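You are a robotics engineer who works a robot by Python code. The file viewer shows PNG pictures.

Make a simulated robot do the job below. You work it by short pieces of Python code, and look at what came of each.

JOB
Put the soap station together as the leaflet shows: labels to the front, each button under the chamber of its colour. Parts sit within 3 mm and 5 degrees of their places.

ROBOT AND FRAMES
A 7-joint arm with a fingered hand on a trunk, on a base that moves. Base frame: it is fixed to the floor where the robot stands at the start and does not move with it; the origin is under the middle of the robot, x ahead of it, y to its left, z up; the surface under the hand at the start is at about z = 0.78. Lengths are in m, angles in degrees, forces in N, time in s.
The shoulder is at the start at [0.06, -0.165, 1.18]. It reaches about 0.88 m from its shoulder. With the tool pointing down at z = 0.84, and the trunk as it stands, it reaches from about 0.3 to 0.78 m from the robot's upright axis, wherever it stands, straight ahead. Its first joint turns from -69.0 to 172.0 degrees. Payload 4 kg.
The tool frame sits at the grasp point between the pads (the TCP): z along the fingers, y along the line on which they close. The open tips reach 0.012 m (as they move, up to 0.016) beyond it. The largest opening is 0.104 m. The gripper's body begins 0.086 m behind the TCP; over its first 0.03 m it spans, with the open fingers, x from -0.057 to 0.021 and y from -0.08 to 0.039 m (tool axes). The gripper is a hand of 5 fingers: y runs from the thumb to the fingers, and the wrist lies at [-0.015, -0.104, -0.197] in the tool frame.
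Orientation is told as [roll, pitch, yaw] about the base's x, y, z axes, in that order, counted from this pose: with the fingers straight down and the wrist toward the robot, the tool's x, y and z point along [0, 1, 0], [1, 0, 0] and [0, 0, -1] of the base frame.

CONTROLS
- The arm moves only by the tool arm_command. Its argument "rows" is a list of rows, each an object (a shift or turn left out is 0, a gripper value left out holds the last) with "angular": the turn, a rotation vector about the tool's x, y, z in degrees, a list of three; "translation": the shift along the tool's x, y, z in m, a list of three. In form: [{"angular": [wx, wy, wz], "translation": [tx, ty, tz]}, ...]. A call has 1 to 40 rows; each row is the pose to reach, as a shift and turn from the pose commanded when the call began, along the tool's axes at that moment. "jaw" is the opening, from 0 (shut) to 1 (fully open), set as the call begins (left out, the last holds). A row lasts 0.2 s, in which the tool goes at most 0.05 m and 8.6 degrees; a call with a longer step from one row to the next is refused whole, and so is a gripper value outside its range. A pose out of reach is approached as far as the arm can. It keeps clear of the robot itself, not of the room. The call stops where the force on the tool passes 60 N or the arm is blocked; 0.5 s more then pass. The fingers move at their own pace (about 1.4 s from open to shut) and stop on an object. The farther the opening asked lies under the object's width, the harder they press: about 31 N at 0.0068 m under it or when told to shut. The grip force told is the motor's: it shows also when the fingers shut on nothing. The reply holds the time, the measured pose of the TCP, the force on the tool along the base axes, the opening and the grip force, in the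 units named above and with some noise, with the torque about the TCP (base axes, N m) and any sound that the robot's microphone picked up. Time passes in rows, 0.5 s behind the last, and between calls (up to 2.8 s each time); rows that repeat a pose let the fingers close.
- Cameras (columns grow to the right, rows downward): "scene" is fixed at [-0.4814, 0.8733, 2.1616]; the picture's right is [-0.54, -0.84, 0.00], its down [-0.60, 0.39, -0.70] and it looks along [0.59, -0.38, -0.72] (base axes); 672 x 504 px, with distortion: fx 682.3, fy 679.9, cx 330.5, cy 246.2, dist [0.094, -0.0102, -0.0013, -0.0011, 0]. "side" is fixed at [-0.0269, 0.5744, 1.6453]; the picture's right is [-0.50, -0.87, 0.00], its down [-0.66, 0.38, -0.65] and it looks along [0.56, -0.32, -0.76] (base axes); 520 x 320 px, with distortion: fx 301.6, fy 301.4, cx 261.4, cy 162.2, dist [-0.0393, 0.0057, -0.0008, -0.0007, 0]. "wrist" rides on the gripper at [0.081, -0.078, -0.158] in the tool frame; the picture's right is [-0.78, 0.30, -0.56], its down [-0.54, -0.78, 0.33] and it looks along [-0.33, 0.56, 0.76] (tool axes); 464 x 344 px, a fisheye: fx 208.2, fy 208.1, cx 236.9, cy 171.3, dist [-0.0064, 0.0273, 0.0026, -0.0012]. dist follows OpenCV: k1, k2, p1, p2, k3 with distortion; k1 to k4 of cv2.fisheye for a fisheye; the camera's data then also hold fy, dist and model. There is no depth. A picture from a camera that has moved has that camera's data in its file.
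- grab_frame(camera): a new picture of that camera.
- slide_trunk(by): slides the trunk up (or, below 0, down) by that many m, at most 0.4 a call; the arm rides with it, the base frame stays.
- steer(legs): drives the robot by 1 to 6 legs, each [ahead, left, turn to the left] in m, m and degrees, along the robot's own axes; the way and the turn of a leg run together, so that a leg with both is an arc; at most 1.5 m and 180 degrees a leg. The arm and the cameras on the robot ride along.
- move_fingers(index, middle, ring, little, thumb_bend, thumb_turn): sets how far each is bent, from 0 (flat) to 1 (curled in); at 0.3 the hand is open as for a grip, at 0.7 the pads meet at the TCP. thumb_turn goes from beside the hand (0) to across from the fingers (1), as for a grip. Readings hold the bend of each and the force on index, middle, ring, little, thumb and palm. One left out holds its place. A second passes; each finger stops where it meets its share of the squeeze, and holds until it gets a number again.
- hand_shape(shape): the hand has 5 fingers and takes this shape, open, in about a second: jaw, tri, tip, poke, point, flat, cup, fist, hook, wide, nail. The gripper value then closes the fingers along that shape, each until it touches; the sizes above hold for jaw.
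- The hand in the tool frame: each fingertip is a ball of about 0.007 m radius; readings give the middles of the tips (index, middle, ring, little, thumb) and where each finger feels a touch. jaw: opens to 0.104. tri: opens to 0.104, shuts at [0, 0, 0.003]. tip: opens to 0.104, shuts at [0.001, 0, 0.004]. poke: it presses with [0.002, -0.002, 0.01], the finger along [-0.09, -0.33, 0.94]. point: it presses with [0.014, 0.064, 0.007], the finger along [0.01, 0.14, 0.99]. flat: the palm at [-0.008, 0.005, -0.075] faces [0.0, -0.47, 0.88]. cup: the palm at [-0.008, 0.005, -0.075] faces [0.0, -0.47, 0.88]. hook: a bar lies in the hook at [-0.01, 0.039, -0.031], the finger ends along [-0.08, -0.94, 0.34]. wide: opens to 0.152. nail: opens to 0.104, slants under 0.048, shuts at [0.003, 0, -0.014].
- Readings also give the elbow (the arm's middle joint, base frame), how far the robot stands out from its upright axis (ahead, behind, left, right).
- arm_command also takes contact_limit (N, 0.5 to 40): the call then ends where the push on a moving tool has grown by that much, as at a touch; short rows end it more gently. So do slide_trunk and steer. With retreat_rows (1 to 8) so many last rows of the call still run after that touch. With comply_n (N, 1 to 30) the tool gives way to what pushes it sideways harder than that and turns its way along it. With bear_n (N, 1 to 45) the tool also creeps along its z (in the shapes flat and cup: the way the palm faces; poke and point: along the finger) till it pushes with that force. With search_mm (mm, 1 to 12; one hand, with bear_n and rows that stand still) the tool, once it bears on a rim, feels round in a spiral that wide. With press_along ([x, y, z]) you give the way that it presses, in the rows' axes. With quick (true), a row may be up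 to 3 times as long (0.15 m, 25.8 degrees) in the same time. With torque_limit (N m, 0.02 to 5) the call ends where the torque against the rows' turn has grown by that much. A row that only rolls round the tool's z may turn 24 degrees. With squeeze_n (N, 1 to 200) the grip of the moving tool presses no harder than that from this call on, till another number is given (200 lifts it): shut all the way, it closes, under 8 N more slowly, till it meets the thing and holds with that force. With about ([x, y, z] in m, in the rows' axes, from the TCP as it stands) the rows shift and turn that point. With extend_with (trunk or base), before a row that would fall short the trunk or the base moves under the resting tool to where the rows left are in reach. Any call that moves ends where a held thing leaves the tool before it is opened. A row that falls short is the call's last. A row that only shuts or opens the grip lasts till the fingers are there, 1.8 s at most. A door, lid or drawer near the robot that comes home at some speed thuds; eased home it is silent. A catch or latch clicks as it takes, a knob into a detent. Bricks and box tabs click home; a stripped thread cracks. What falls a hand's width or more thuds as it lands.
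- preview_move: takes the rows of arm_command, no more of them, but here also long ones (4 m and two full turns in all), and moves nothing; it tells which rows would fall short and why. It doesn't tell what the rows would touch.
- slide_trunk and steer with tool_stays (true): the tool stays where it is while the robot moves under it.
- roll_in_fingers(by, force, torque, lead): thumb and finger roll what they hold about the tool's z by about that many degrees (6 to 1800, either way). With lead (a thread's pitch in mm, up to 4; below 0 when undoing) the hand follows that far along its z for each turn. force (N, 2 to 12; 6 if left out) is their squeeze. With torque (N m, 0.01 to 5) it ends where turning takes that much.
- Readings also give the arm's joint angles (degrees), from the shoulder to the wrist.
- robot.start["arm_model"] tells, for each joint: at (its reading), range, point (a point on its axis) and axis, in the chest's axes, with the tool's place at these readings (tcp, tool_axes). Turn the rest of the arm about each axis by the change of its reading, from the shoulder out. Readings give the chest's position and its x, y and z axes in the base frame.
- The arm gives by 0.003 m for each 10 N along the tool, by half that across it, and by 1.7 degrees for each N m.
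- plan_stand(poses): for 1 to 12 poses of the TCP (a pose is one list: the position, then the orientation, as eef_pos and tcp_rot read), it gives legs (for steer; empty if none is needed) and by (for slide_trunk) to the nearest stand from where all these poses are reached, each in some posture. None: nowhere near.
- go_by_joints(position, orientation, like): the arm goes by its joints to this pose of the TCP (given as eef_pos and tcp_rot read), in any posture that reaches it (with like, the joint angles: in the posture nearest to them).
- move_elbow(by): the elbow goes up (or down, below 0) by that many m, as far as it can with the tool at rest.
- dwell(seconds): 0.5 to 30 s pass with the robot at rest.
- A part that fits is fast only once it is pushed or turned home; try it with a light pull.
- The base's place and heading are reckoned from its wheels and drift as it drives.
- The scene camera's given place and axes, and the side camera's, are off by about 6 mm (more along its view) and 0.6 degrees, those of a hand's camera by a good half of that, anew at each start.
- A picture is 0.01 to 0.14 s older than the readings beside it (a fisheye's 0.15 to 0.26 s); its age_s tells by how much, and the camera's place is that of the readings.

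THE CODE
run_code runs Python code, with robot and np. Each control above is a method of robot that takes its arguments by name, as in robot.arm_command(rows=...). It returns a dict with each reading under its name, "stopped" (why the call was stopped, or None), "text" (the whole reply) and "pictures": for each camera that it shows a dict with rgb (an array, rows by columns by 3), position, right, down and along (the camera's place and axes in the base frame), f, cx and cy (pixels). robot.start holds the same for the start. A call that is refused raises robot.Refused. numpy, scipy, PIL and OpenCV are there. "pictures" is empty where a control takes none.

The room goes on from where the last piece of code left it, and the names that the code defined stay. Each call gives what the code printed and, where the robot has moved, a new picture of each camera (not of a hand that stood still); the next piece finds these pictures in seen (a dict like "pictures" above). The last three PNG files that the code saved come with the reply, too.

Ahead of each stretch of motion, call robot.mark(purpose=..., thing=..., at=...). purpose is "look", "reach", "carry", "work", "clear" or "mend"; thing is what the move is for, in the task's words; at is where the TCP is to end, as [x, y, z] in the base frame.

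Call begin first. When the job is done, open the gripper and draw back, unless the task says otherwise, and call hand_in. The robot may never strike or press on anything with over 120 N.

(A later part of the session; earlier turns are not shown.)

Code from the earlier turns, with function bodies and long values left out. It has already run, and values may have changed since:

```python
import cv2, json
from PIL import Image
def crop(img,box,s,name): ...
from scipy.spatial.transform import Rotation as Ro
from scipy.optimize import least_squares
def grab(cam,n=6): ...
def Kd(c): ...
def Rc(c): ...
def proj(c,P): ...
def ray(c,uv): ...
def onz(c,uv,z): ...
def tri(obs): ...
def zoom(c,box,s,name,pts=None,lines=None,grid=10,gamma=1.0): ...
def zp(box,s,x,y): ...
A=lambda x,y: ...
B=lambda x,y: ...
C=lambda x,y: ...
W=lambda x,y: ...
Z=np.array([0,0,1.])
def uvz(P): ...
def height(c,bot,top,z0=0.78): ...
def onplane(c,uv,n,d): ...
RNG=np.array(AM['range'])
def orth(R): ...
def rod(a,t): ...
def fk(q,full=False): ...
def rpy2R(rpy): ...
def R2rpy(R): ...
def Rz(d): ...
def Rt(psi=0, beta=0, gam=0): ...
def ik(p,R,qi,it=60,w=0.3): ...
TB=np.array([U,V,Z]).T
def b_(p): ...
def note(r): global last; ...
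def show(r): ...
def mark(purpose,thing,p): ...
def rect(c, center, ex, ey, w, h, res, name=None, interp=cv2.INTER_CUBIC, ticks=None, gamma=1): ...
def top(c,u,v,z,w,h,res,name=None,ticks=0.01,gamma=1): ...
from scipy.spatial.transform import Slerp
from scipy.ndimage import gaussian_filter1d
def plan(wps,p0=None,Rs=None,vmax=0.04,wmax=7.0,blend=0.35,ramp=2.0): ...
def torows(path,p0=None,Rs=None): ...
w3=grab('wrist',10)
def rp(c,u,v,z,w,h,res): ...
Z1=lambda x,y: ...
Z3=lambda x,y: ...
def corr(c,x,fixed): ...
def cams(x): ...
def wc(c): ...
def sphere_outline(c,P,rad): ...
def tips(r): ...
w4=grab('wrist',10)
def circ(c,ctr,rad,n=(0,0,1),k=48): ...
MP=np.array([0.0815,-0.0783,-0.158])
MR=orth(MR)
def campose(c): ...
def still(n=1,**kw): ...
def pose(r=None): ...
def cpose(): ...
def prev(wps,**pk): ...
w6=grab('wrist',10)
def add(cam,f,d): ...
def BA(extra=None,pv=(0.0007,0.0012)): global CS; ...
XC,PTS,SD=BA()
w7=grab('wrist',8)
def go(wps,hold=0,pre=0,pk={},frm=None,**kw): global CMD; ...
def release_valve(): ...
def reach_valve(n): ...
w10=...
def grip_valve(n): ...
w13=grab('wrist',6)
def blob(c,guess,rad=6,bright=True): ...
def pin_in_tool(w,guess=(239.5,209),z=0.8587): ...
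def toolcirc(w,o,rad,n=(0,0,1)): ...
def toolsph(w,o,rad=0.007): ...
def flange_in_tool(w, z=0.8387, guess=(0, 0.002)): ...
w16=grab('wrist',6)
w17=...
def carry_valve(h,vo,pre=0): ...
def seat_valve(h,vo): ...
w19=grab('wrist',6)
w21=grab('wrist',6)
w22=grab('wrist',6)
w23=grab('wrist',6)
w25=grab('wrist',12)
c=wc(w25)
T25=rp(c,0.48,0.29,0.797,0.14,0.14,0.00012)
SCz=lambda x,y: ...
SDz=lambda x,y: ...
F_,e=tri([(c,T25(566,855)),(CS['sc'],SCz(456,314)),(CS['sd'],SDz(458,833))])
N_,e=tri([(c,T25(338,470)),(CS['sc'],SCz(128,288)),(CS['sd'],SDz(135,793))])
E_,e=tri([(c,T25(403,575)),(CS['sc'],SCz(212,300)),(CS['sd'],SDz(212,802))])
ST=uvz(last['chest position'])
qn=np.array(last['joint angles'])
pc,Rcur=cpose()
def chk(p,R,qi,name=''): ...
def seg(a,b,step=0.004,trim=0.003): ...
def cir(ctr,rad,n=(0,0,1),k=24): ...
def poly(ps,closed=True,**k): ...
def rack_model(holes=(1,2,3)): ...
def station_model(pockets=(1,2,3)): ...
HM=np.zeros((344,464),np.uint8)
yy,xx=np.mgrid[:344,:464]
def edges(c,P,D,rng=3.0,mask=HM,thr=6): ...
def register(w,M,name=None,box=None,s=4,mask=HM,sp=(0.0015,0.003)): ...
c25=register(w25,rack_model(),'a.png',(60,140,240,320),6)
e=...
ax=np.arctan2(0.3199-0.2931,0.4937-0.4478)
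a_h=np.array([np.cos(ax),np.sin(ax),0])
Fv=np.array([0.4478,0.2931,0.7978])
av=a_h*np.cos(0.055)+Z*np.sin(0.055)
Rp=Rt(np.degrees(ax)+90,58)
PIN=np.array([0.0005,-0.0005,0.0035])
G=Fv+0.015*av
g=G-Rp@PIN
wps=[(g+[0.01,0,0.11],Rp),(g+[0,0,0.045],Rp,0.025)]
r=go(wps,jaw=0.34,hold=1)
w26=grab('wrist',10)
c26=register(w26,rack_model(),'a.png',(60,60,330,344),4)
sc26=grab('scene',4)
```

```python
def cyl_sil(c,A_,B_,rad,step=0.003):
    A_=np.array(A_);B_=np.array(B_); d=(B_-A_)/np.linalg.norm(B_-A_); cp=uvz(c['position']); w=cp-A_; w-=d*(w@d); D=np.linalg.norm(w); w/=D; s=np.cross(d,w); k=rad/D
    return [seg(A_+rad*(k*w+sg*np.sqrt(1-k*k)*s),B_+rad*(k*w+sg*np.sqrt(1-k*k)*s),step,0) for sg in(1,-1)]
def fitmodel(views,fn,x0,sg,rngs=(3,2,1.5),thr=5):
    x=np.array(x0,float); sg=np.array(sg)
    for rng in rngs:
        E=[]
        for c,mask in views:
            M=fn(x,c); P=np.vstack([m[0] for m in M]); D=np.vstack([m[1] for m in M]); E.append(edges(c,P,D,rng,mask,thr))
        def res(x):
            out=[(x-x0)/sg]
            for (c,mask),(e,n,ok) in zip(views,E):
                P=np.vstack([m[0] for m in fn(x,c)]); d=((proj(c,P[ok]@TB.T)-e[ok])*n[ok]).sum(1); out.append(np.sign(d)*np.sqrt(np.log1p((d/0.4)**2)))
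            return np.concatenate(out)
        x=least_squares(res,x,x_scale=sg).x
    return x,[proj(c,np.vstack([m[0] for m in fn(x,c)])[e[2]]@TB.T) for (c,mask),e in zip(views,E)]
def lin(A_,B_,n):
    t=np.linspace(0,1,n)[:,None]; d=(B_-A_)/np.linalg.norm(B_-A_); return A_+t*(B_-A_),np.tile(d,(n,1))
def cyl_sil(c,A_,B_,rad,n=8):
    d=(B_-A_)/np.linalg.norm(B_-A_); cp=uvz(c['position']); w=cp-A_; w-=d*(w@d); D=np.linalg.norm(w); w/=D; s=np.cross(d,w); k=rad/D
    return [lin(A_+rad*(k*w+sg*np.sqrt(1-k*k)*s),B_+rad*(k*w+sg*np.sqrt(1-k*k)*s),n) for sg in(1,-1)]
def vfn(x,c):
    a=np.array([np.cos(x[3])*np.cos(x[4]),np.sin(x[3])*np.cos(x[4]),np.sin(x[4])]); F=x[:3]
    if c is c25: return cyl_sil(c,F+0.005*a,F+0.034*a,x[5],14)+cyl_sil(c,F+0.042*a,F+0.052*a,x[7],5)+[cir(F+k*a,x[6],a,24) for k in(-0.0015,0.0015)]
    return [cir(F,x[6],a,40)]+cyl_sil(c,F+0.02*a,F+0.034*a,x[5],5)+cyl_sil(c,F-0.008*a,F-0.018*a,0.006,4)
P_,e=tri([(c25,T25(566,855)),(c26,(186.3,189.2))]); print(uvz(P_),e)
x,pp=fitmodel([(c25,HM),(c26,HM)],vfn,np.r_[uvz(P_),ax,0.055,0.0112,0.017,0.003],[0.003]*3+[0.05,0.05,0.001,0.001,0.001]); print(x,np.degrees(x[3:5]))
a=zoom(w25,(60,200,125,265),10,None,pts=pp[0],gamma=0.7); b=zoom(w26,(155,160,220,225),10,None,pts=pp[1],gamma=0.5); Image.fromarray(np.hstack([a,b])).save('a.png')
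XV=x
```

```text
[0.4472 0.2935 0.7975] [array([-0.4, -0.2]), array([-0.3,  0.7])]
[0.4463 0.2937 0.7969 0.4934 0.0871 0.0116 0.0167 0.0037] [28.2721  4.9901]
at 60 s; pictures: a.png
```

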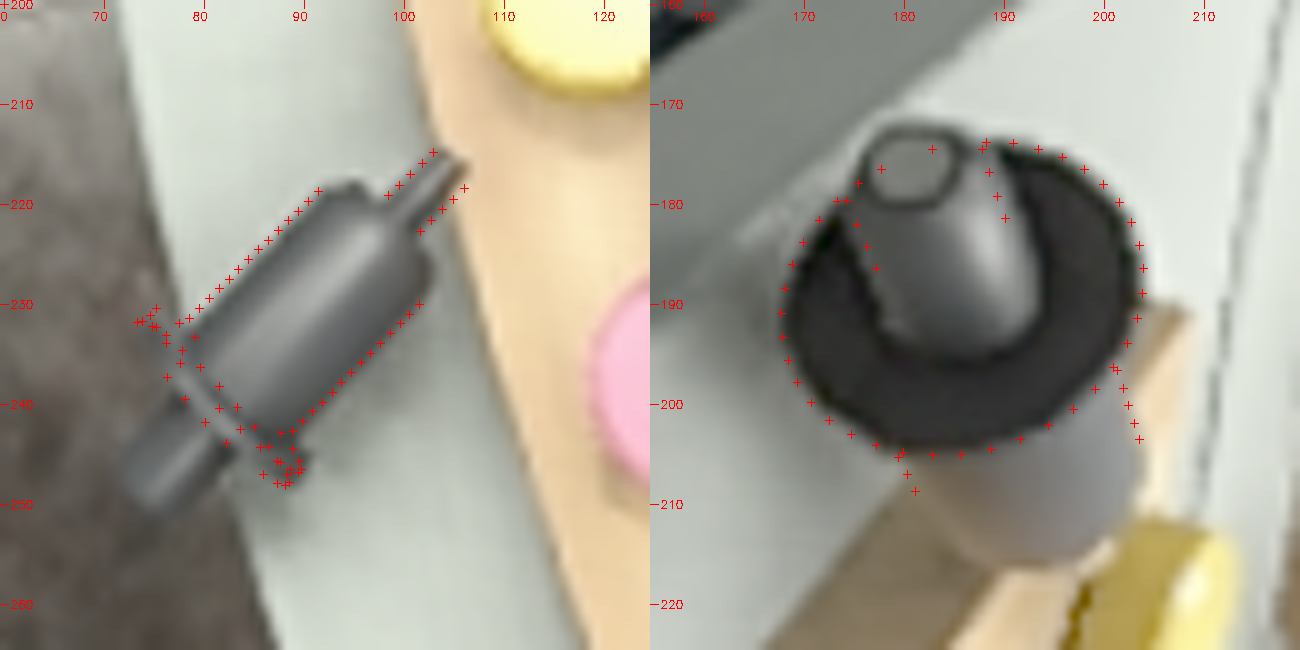

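```python
az=np.radians(29.2); av=np.array([np.cos(az)*np.cos(0.075),np.sin(az)*np.cos(0.075),np.sin(0.075)]); Fv=np.array([0.4467,0.2936,0.7971])
G=Fv+0.0155*av+[0,0,-0.0004]; g=G-Rp@PIN-0.001*Rp[:,1]; print(g)
mark('mend','valve',g)
r=go([(g+[0,0,0.028],Rp,0.012),(g,Rp,0.008)],frm=(c26['tcp'],c26['R']),pk=dict(ramp=1.5),hold=1); print(r['fingertips'])
w27=grab('wrist',10); c27=register(w27,poly([PTS['lBR'],PTS['lFR'],PTS['lFL']],False)+poly([PTS['hBR'],PTS['hFR'],PTS['hFL']],False))
def vfn1(x,c):
    return [cir(x[:3],0.0167,av,40)]
x,pp=fitmodel([(c27,None)],vfn1,Fv,[0.002]*3); print(x, 'in tool',c27['R'].T@(x+0.0155*av-c27['tcp']),c27['R'].T@(Fv+0.0155*av-c27['tcp']))
zoom(w27,(195,170,275,260),11,'a.png',gamma=0.5,lines=[circ(c27,Fv,0.0167,av),circ(c27,Fv+0.0155*av,0.0113,av)]+[sphere_outline(c27,b_(c27['tcp']+c27['R']@np.array(r['fingertips'][i])),0.007) for i in(0,4)])
sc27=grab('scene',4); zoom(sc27,(265,350,345,420),12,'b.png',gamma=0.8)
```

```text
[0.4581 0.2993 0.8001]
t 62.2 uvz [0.4565 0.2979 0.8022] rot [-58.4, 0.2, 144.6] F [ 0.5 -0.3  0.2] T [0.01, -0.02, 0.0] gap 0.034 grip 0.1 stop None
  q [57.9, 17.6, -107.1, 107.8, -10.4, -28.8, 1.2] ff [0.0, 0.0, 0.0, 0.1, 0.0, 0.0] bend [0.56, 0.93, 0.95, 0.96, 0.56, 1.0]
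   joints allow a turn about the tool's z of: [60.0, -180.0]
   cam pose [0.4566 0.2993 0.8014] err mm [-1.5 -0.1  1.3] rot err [-0.15 -0.48 -0.  ]
[[0.0006, 0.0253, 0.0038], [-0.0089, -0.0036, -0.0467], [-0.0251, -0.0073, -0.0546], [-0.0363, -0.0084, -0.0624], [0.0002, -0.0259, 0.0026]]
reg n 43 med 0.11 tcp [0.4578 0.2992 0.8019] vs read [ 1.2 -0.   0.5] rot [-0.03  0.04  0.1 ]
[0.4458 0.2937 0.797 ] in tool [0.002 0.001 0.004] [0.0015 0.0004 0.0045]
at 62 s; pictures: scene, wrist, side, a.png, b.png
```

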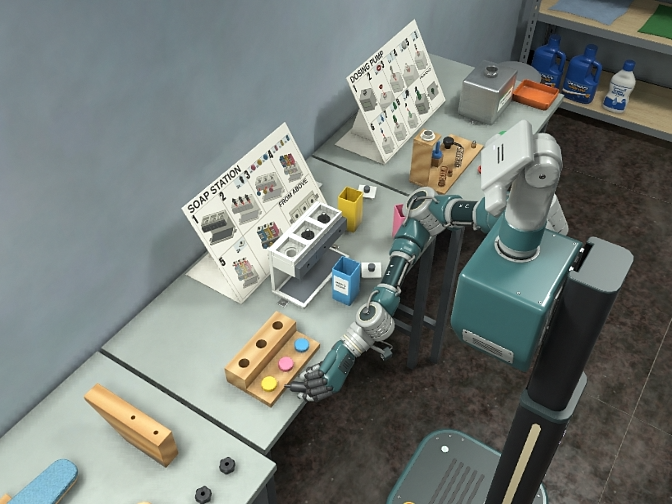

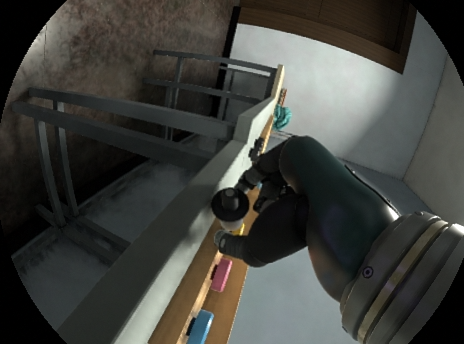

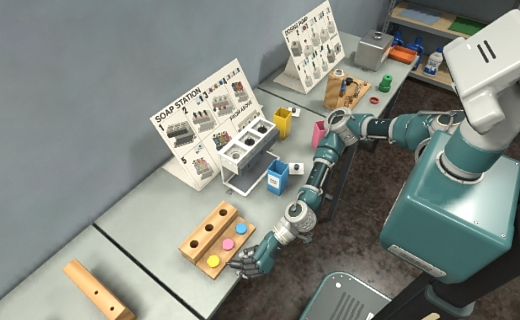

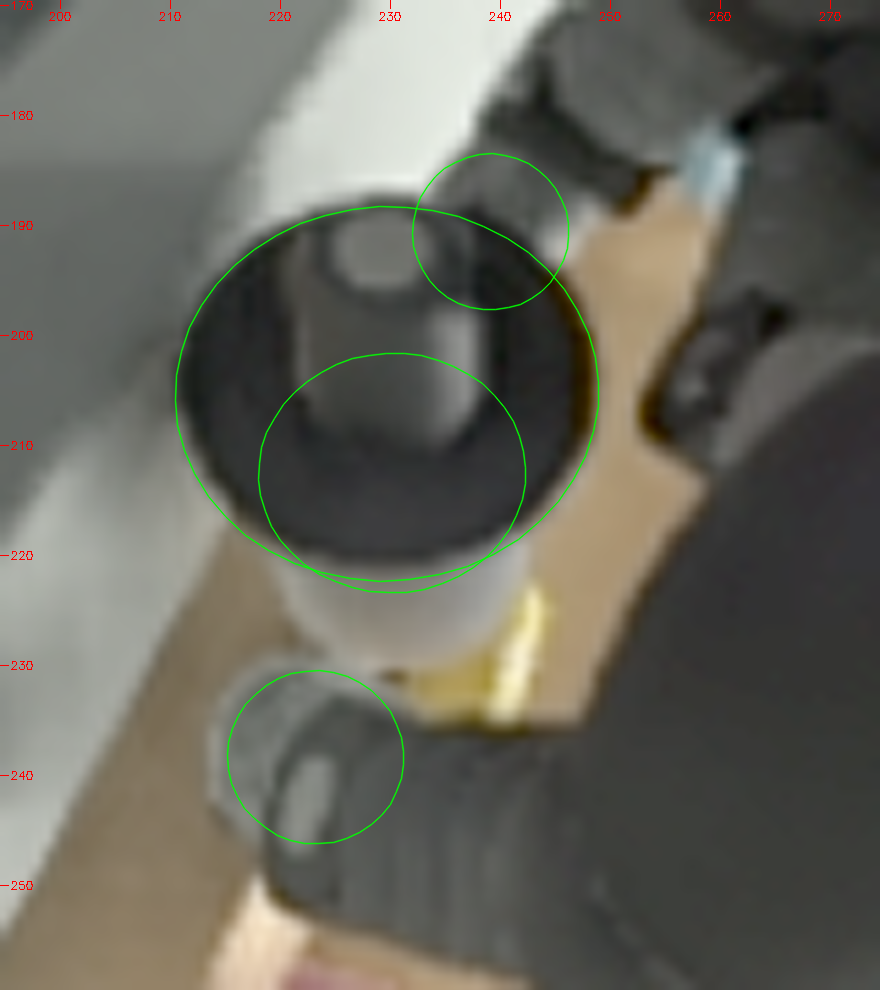

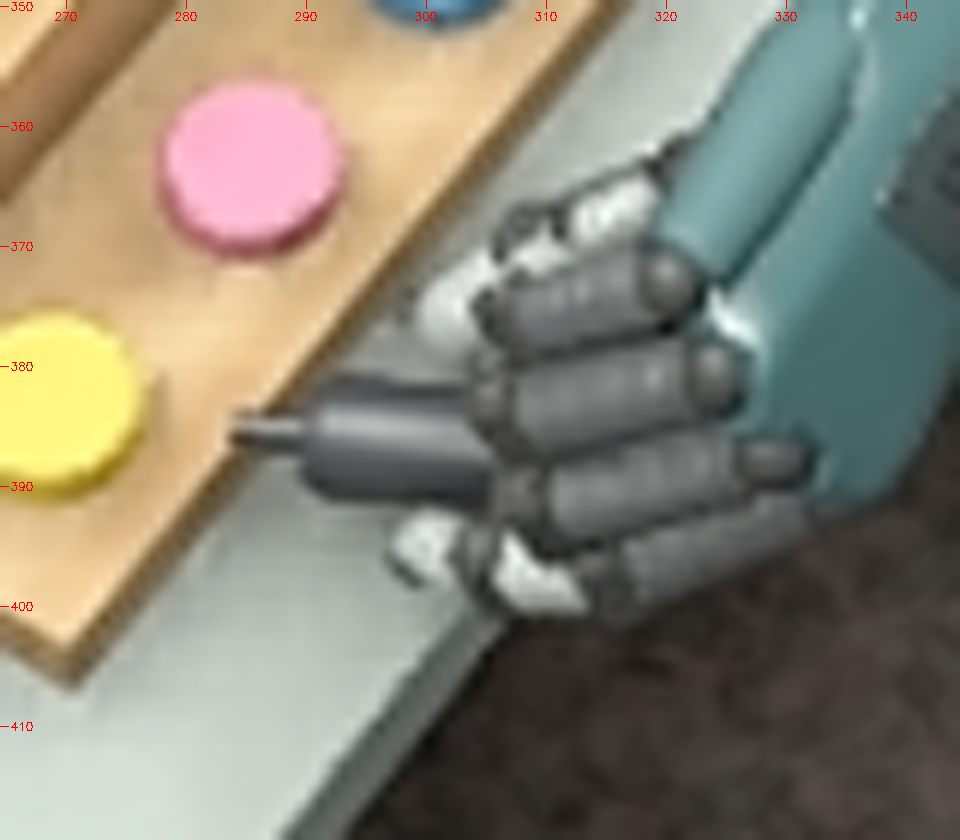

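```python
p,R=c27['tcp'],c27['R']
r=note(robot.arm_command(rows=torows([(p+[0,0,-0.0016],R)],p,R))); show(r)
r=still(1,jaw=0,squeeze_n=10); print(np.array(r['fingertips'])[[0,4]])
w28=grab('wrist',10); c28=register(w28,poly([PTS['lBR'],PTS['lFR'],PTS['lFL']],False)+poly([PTS['hBR'],PTS['hFR'],PTS['hFL']],False))
x,pp=fitmodel([(c28,None)],vfn1,Fv,[0.002]*3); print(x, 'in tool',c28['R'].T@(x+0.0155*av-c28['tcp']))
zoom(w28,(195,170,275,260),11,'a.png',gamma=0.5,pts=pp[0],lines=[circ(c28,x+0.0155*av,0.0113,av)]+[sphere_outline(c28,b_(c28['tcp']+c28['R']@np.array(r['fingertips'][i])),0.007) for i in(0,4)])
sc28=grab('scene',4); zoom(sc28,(265,350,345,420),12,'b.png',gamma=0.8)
```

```text
t 62.9 uvz [0.4558 0.2965 0.7998] rot [-58.4, 0.2, 144.6] F [-0.4  0.4  0.3] T [-0.01, 0.01, 0.01] gap 0.034 grip 0.1 stop None
  q [57.8, 17.7, -107.1, 107.7, -10.6, -28.7, 1.2] ff [0.0, 0.0, 0.0, 0.0, 0.0, 0.1] bend [0.56, 0.93, 0.95, 0.96, 0.56, 1.0]
   joints allow a turn about the tool's z of: [60.0, -180.0]
t 64.0 uvz [0.4558 0.2973 0.7999] rot [-58.4, 0.2, 144.6] F [ 0.2 -0.5 -1. ] T [-0.01, 0.05, -0.03] gap 0.0199 grip 10.3 stop None
  q [57.8, 17.7, -107.1, 107.6, -10.5, -28.6, 1.2] ff [8.2, 0.0, 0.1, 0.0, 8.3, 0.1] bend [0.63, 0.94, 0.97, 0.98, 0.62, 1.0]
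   mean force: [0.05, -0.24, -0.21] | touch: [[0.0007, 0.0111, 0.0042], -, -, -, [0.0, -0.0128, 0.0024]] | joints allow a turn about the tool's z of: [60.0, -180.0]
[[-0.0004  0.0147  0.0045]
 [-0.0006 -0.0176  0.0028]]
reg n 43 med 0.11 tcp [0.4576 0.2993 0.8007] vs read [ 1.2 -0.   1.3] rot [-0.03  0.05  0.07]
[0.4476 0.2915 0.7968] in tool [ 0.0008 -0.002   0.0038]
at 64 s; pictures: scene, wrist, side, a.png, b.png
```

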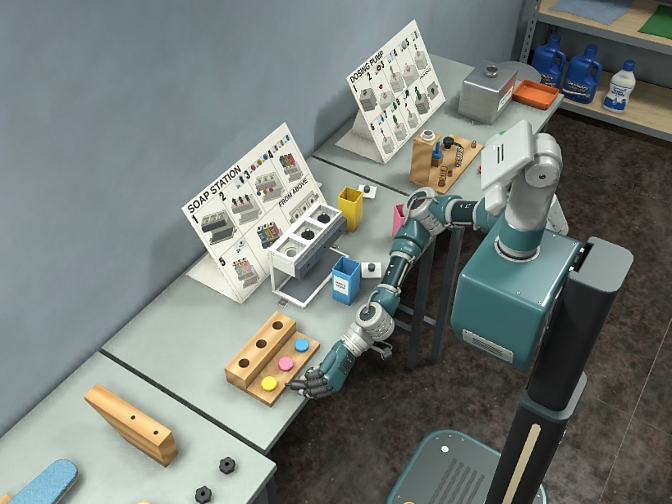

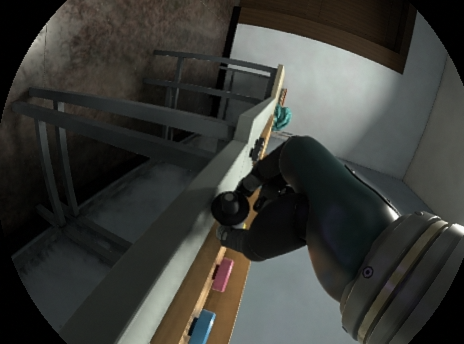

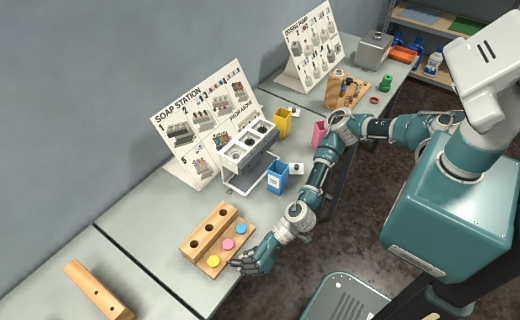

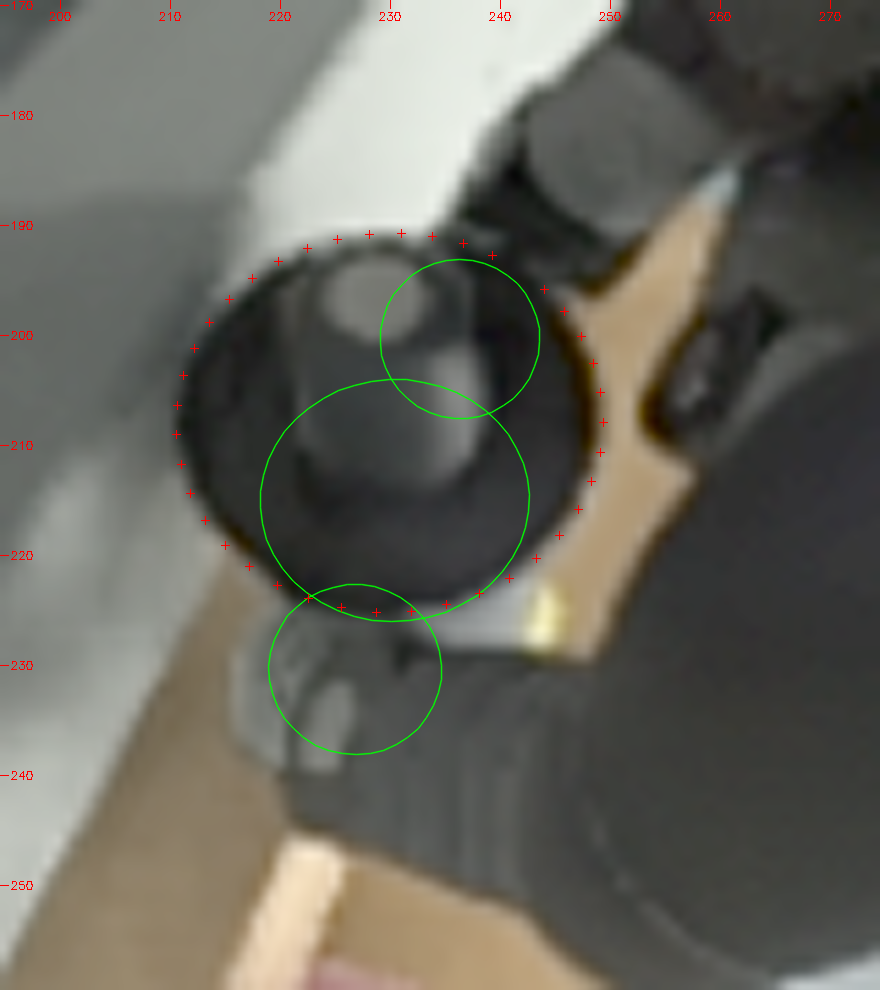

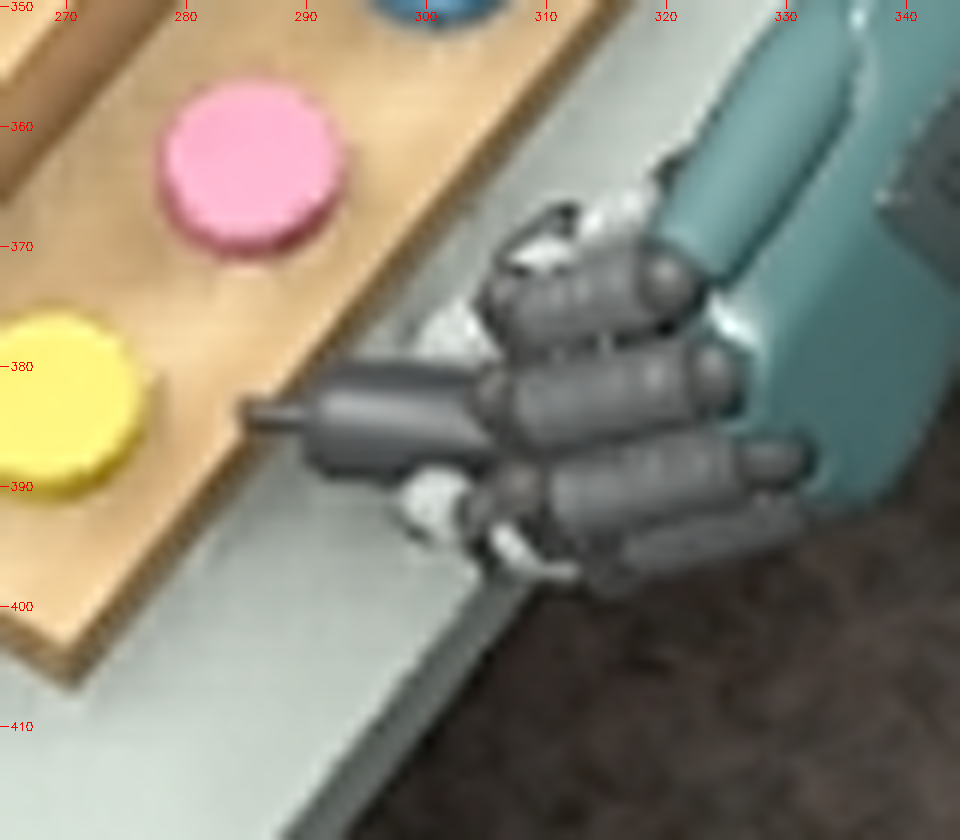

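```python
p,R=c28['tcp'],c28['R']; cs=CS['sc']
for nm,xy,xt in(('idx tip',(430,505),0),('thumb',(450,335),0),('idx pip',(600,585),0.004),('idx mcp',(800,515),0.012),('mid pip',(520,490),-0.009),('ring pip',(490,400),-0.027),('lit pip',(497,305),-0.043),('mid mcp',(785,460),-0.009),('ring mcp',(715,375),-0.028),('lit mcp',(670,280),-0.046)):
    n=TB@R[:,0]; P=uvz(onplane(cs,zp((265,350),12,*xy),n,n@b_(p)+xt)[0]); print(nm,(R.T@(P-p)).round(4))
a_t=R.T@av; o_t=np.array([0.0004,-0.001,0.0035]); print('axis in tool',a_t)
def align(Rg,a,d):
    v=Rg@a; k=np.cross(v,d); return Ro.from_rotvec(k/np.linalg.norm(k)*np.arccos(np.clip(v@d,-1,1))).as_matrix()@Rg
Rpl=align(Rt(45,-28),a_t,-Z); print(R2rpy(Rpl))
tg=np.array([PTS['h1'][0],PTS['h1'][1],0.995])-Rpl@o_t
mid=Slerp([0,1],Ro.from_matrix([R,Rpl]))
wps=[(p+[0.008,0.002,0.025],R,0.012),(p+[0.06,-0.01,0.10],mid(0.2).as_matrix(),0.03),((0.60,0.17,1.02),mid(0.8).as_matrix()),(tg+[0,0.01,0.025],Rpl),(tg,Rpl,0.015)]
prev(wps)
mark('mend','valve',tg)
r=go(wps,frm=(p,R),hold=1,squeeze_n=12); print(np.array(r['fingertips'])[[0,4]])
w29=grab('wrist',10); c29=register(w29,station_model()); p,R=c29['tcp'],c29['R']; sc29=grab('scene',6); sd29=grab('side',6)
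o=p+R@o_t; a=R@a_t
zoom(w29,(180,160,290,280),9,'a.png',gamma=0.7,lines=[circ(c29,o-0.0155*a,0.0167,a),circ(c29,o+0.022*a,0.0112,a),circ(c29,o-0.037*a,0.004,a),circ(c29,PTS['h1'],0.012)])
a1=zoom(sc29,(262,205,322,275),10,None,gamma=0.8,lines=[proj(CS['sc'],np.array([PTS['h1'],PTS['h1']+[0,0,0.12]])@TB.T)])
a2=zoom(sd29,(212,115,260,171),12.5,None,gamma=0.8,lines=[proj(CS['sd'],np.array([PTS['h1'],PTS['h1']+[0,0,0.12]])@TB.T)])
Image.fromarray(np.hstack([a1,a2])).save('b.png')
```

```text
idx tip [-0.      0.0163  0.0032]
thumb [ 0.     -0.0214  0.0023]
idx pip [ 0.004   0.0422 -0.0349]
idx mcp [ 0.012   0.0338 -0.0735]
mid pip [-0.009   0.0259 -0.024 ]
ring pip [-0.027   0.0178 -0.0283]
lit pip [-0.043   0.0096 -0.0396]
mid mcp [-0.009   0.0366 -0.0833]
ring mcp [-0.028   0.0281 -0.0794]
lit mcp [-0.046   0.0184 -0.0803]
axis in tool [-0.5877 -0.0208  0.8088]
[36.0039 -1.1908 44.9167]
every row is in reach
t 69.0 uvz [0.6516 0.0627 0.9971] rot [35.9, -0.8, 69.5] F [0.5 0.6 0.1] T [-0.01, -0.03, 0.02] gap 0.0178 grip 11.9 stop None
  q [90.4, 38.4, -97.3, 78.4, 134.3, -50.2, -11.5] ff [10.5, 0.0, 0.0, 0.0, 10.5, 0.1] bend [0.63, 1.0, 1.0, 1.0, 0.62, 1.0]
   touch: [[0.0001, 0.0109, 0.0036], -, -, -, [0.0011, -0.0114, 0.0033]] | joints allow a turn about the tool's z of: [150.0, -70.0]
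   cam pose [0.6536 0.0618 0.9985] err mm [ 0.2 -0.4  0.9] rot err [-0.22  0.1   0.22]
[[-0.0004  0.0147  0.0045]
 [ 0.0008 -0.0184  0.003 ]]
reg n 147 med 0.12 tcp [0.6528 0.0633 0.9981] vs read [-0.8  1.5 -0.4] rot [0.06 0.   0.2 ]
at 69 s; pictures: scene, wrist, side, a.png, b.png
```

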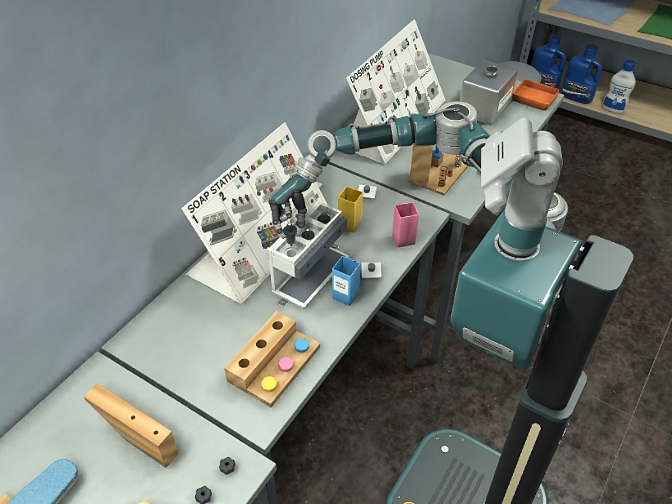

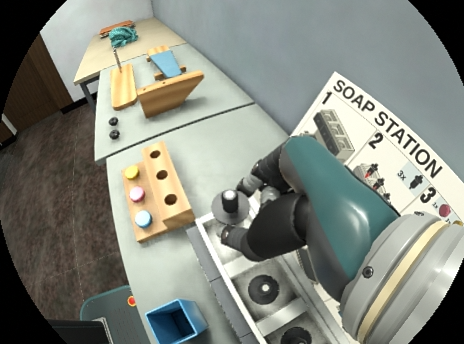

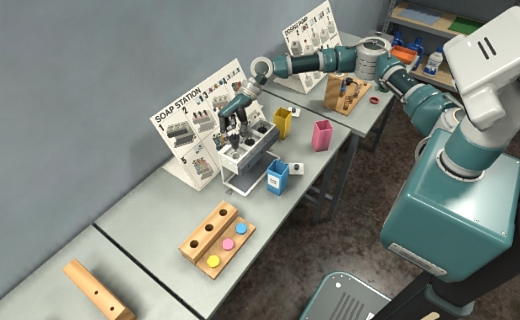

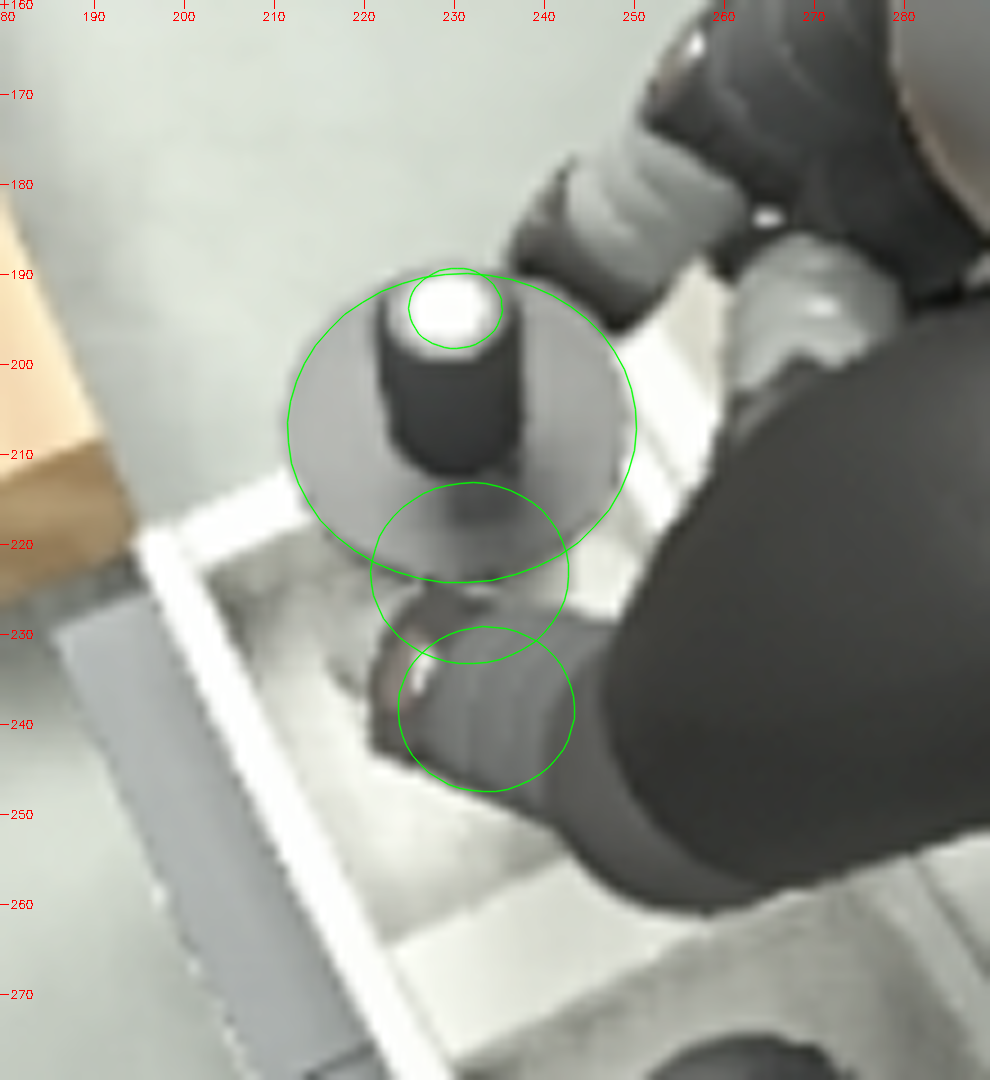

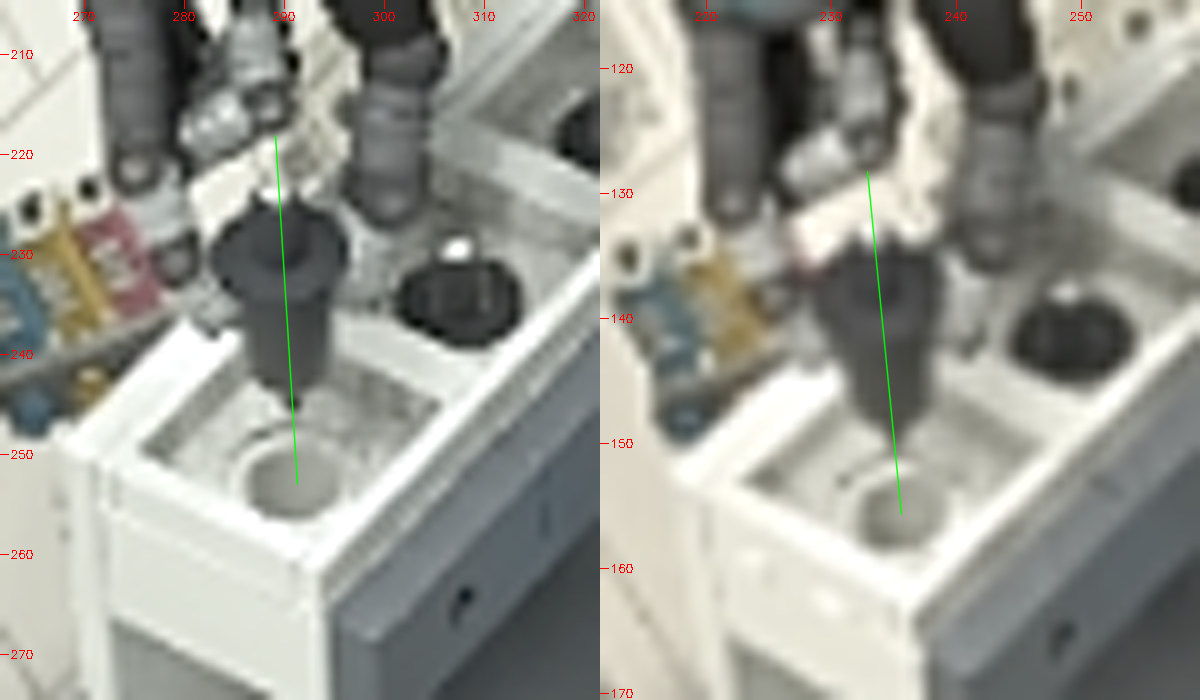

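```python
o_t2=o_t+np.array([0.0006,0.0002,0.0004]); print(p+R@o_t2, R@a_t)
tg=np.array([PTS['h1'][0],PTS['h1'][1],0.9405])-Rpl@o_t2
mark('mend','valve',tg)
r=go([(tg+[0,0,0.04],Rpl,0.005),(tg,Rpl,0.004)],frm=(p,R),pk=dict(ramp=1),contact_limit=3); print(np.array(r['fingertips'])[[0,4]])
w30=grab('wrist',10); c30=register(w30,station_model()); p,R=c30['tcp'],c30['R']; sc30=grab('scene',6)
o=p+R@o_t2; a=R@a_t; print(o)
zoom(w30,(180,160,290,280),9,'a.png',gamma=0.7,lines=[circ(c30,o-0.0155*a,0.0167,a),circ(c30,o+0.022*a,0.0112,a),circ(c30,o-0.037*a,0.004,a),circ(c30,PTS['h1'],0.012)])
zoom(sc30,(262,210,322,280),12,'b.png',gamma=0.8,lines=[proj(CS['sc'],np.array([PTS['h1'],PTS['h1']+[0,0,0.12]])@TB.T)])
```

```text
[0.6501 0.065  0.9955] [-0.003 -0.002 -1.   ]
t 72.7 uvz [0.6537 0.06   0.9444] rot [35.7, -1.4, 69.5] F [0.3 3.1 0.8] T [-0.03, 0.01, -0.01] gap 0.0183 grip 11.8 stop stopped in row 15: the force on the tool changed by as much as was asked; the commanded pose now lies on the row's line, as far along as the tool got
  q [83.6, 37.8, -95.7, 76.0, 132.9, -48.0, -16.3] ff [12.3, 0.1, 0.0, 0.1, 14.0, 0.0] bend [0.63, 1.0, 1.0, 1.0, 0.62, 1.0]
   touch: [[0.0012, 0.0108, 0.0043], -, -, -, [-0.0004, -0.0146, 0.001]] | joints allow a turn about the tool's z of: [150.0, -60.0] | stopped in row 15: the force on the tool changed by as much as was asked; the commanded pose now lies on the row's line, as far along as the tool got
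   cam pose [0.6544 0.0605 0.9435] err mm [ 0.6 -1.   0.4] rot err [-0.02 -0.26  0.14]
[[ 0.0012  0.0152  0.0043]
 [ 0.0013 -0.0166  0.0031]]
reg n 144 med 0.10 tcp [0.6542 0.0605 0.943 ] vs read [-0.2 -0.  -0.5] rot [-0.08  0.05  0.11]
[0.6515 0.0621 0.9404]
at 73 s; pictures: scene, wrist, side, a.png, b.png
```

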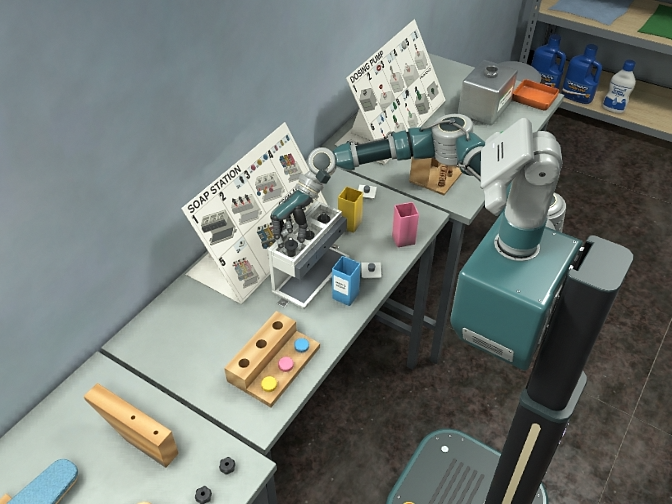

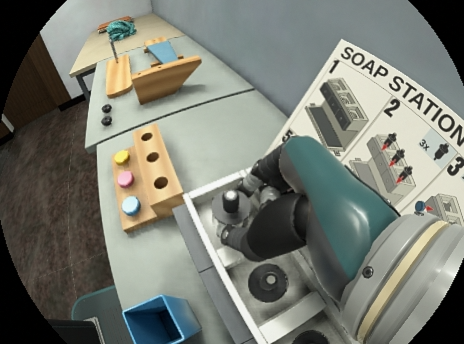

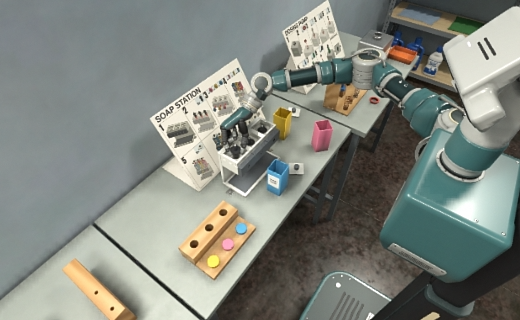

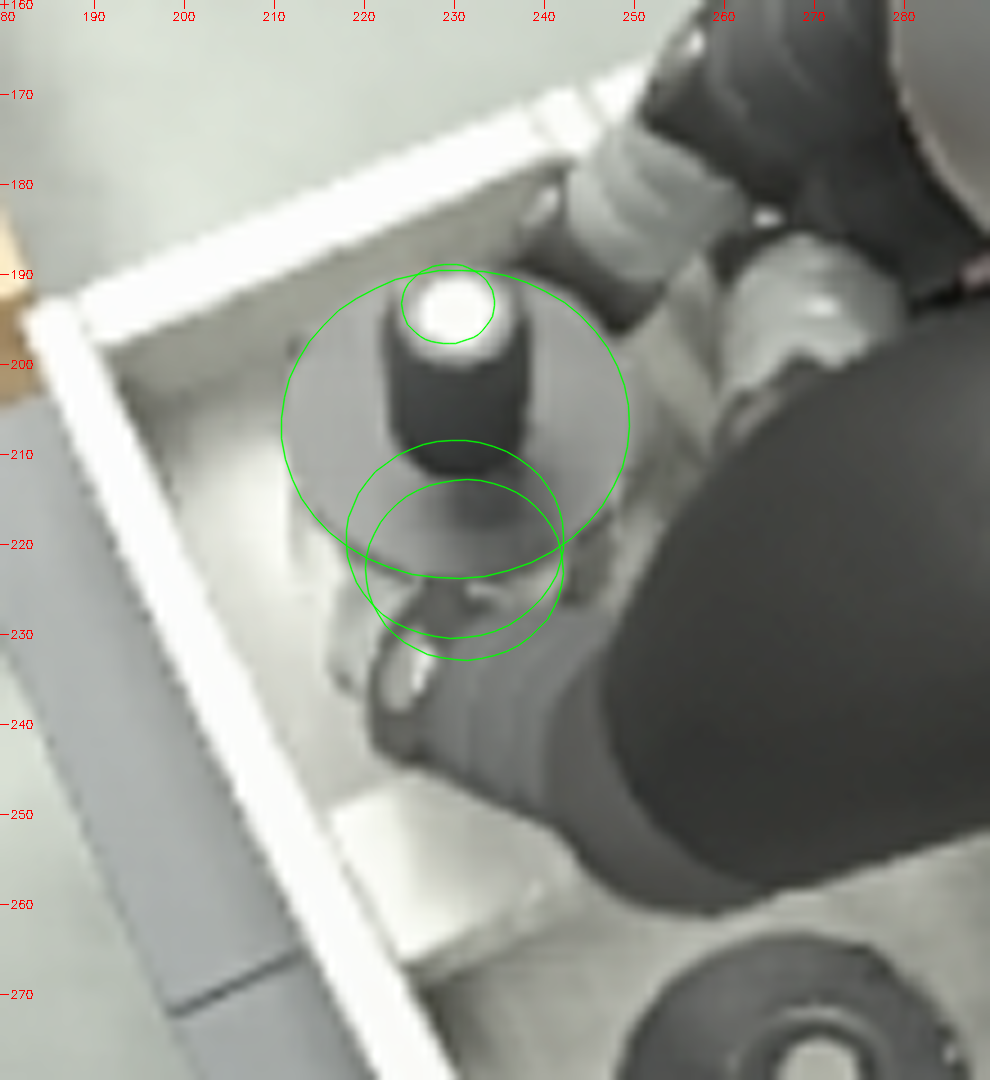

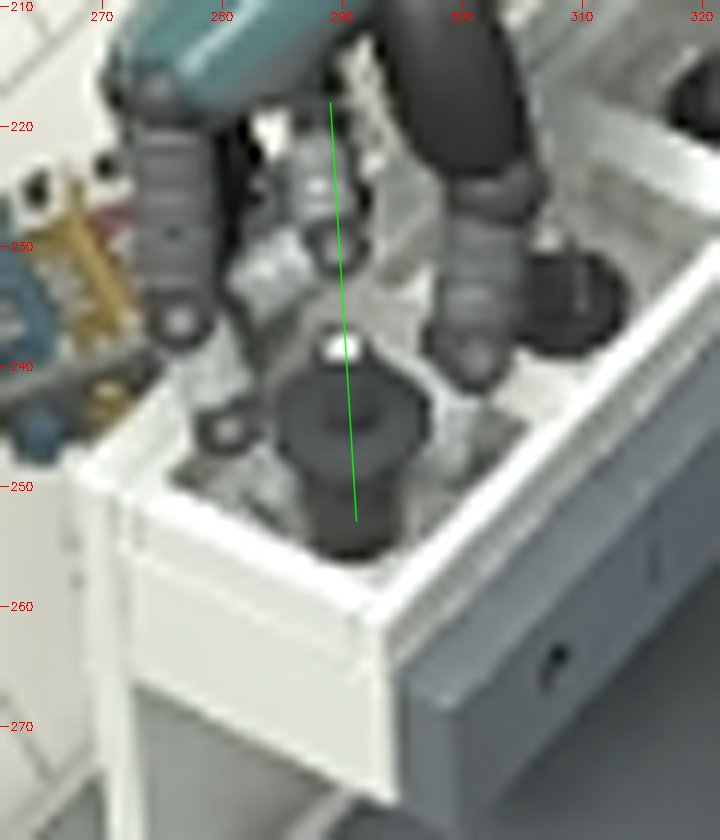

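```python
p,R=c30['tcp'],c30['R']
mark('clear','valve',p+[0,0,0.05])
r=note(robot.arm_command(rows=torows([(p+[0,0.0005,0.003],R),(p+[0,0.0005,0.007],R)],p,R),jaw=0.255)); show(r)
w31=grab('wrist',4); sc31=grab('scene',4)
a1=zoom(w31,(190,170,280,260),8,None,gamma=0.7); a2=zoom(sc31,(262,215,322,275),12,None,gamma=0.8)
Image.fromarray(np.hstack([a1,a2])).save('a.png')
```

```text
t 74.0 uvz [0.6534 0.0597 0.9509] rot [35.7, -1.5, 69.6] F [ 0.8 -0.2  0.2] T [-0.04, -0.02, -0.03] gap 0.0244 grip 0.1 stop None
  q [84.3, 37.9, -95.6, 76.5, 132.7, -48.3, -15.5] ff [0.1, 0.1, 0.1, 0.1, 0.1, 0.0] bend [0.59, 1.0, 1.0, 1.0, 0.59, 1.0]
   joints allow a turn about the tool's z of: [150.0, -60.0]
at 74 s; pictures: scene, wrist, side, a.png
```

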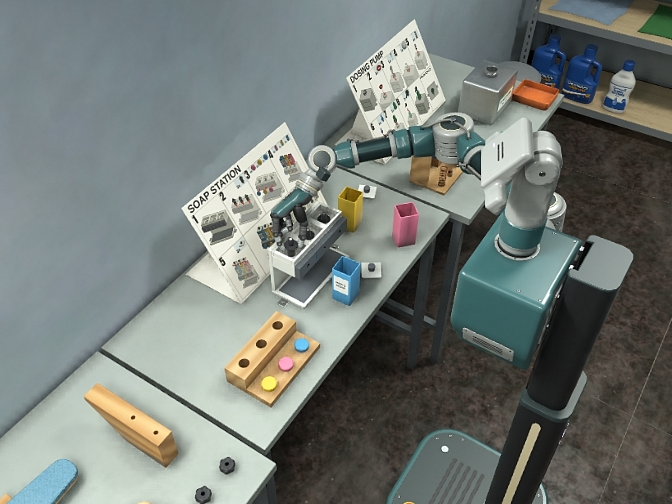

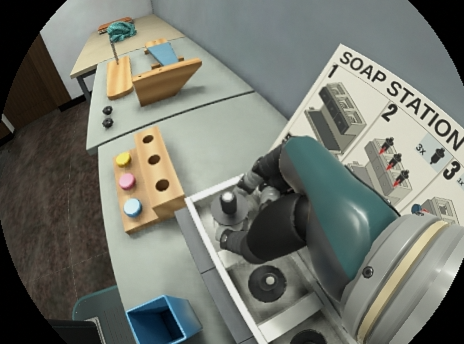

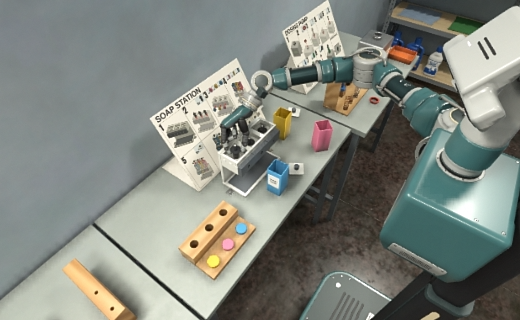

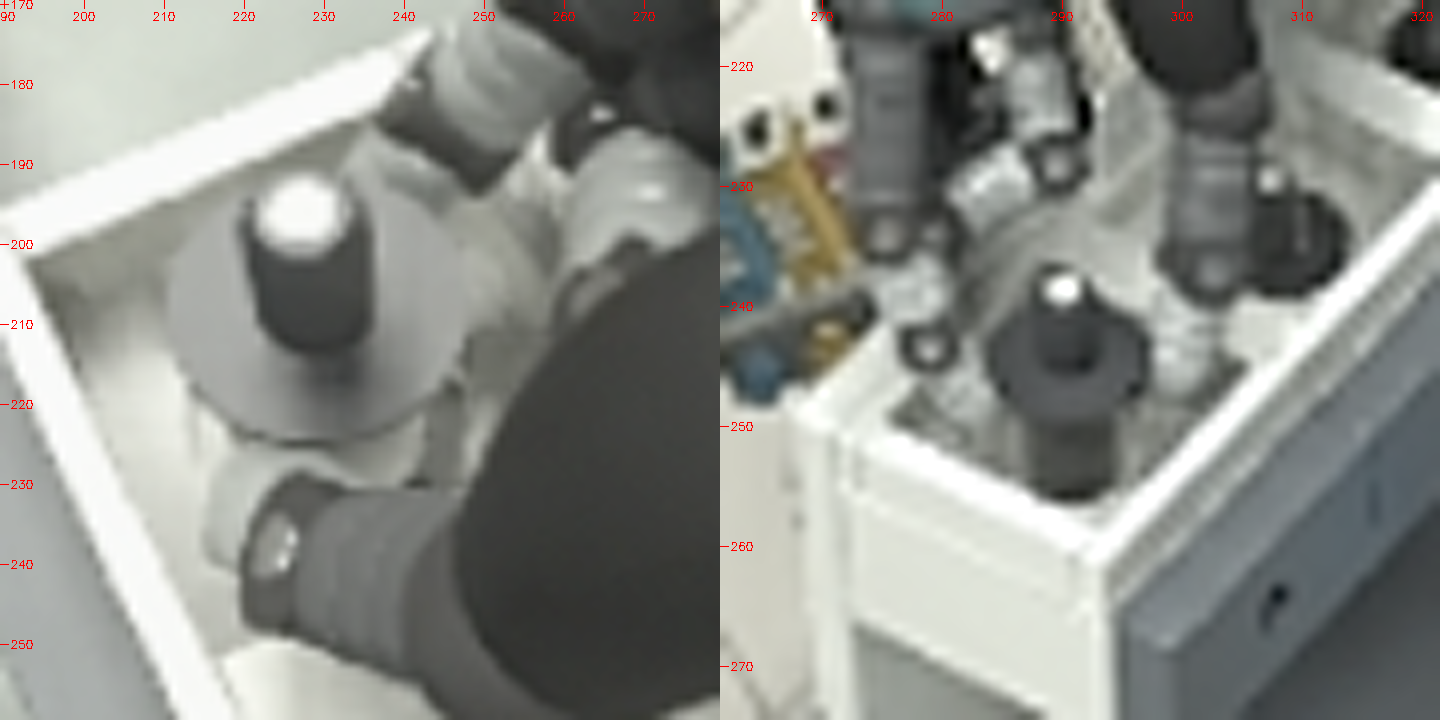

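```python
r=still(1,jaw=0.42); print(np.array(r['fingertips'])[[0,4]])
w32=grab('wrist',4); sc32=grab('scene',4); c32=register(w32,station_model())
a1=zoom(w32,(190,170,280,260),8,None,gamma=0.7,lines=[circ(c32,PTS['h1']+[0,0,0.003],0.017),circ(c32,PTS['h1']+[0,0,0.023],0.004)]); a2=zoom(sc32,(262,215,322,275),12,None,gamma=0.8)
Image.fromarray(np.hstack([a1,a2])).save('a.png')
```

```text
t 75.3 uvz [0.6525 0.0615 0.95  ] rot [35.7, -1.4, 69.6] F [1.1 0.4 1.5] T [-0.06, 0.03, 0.04] gap 0.0431 grip 0.0 stop None
  q [84.4, 37.9, -95.6, 76.6, 132.7, -48.3, -15.3] ff [0.7, 0.1, 0.1, 0.0, 4.5, 0.1] bend [0.53, 0.93, 0.95, 0.96, 0.54, 1.0]
   mean force: [0.58, 0.89, 0.68] | touch: [[-0.0037, 0.035, 0.005], -, -, -, [-0.001, -0.0337, 0.0046]] | joints allow a turn about the tool's z of: [150.0, -60.0]
[[ 0.0001  0.0293  0.0043]
 [ 0.0006 -0.0282  0.0035]]
reg n 146 med 0.11 tcp [0.6535 0.0613 0.9509] vs read [-0.3  0.  -0.5] rot [-0.06  0.06  0.14]
at 75 s; pictures: scene, wrist, side, a.png
```

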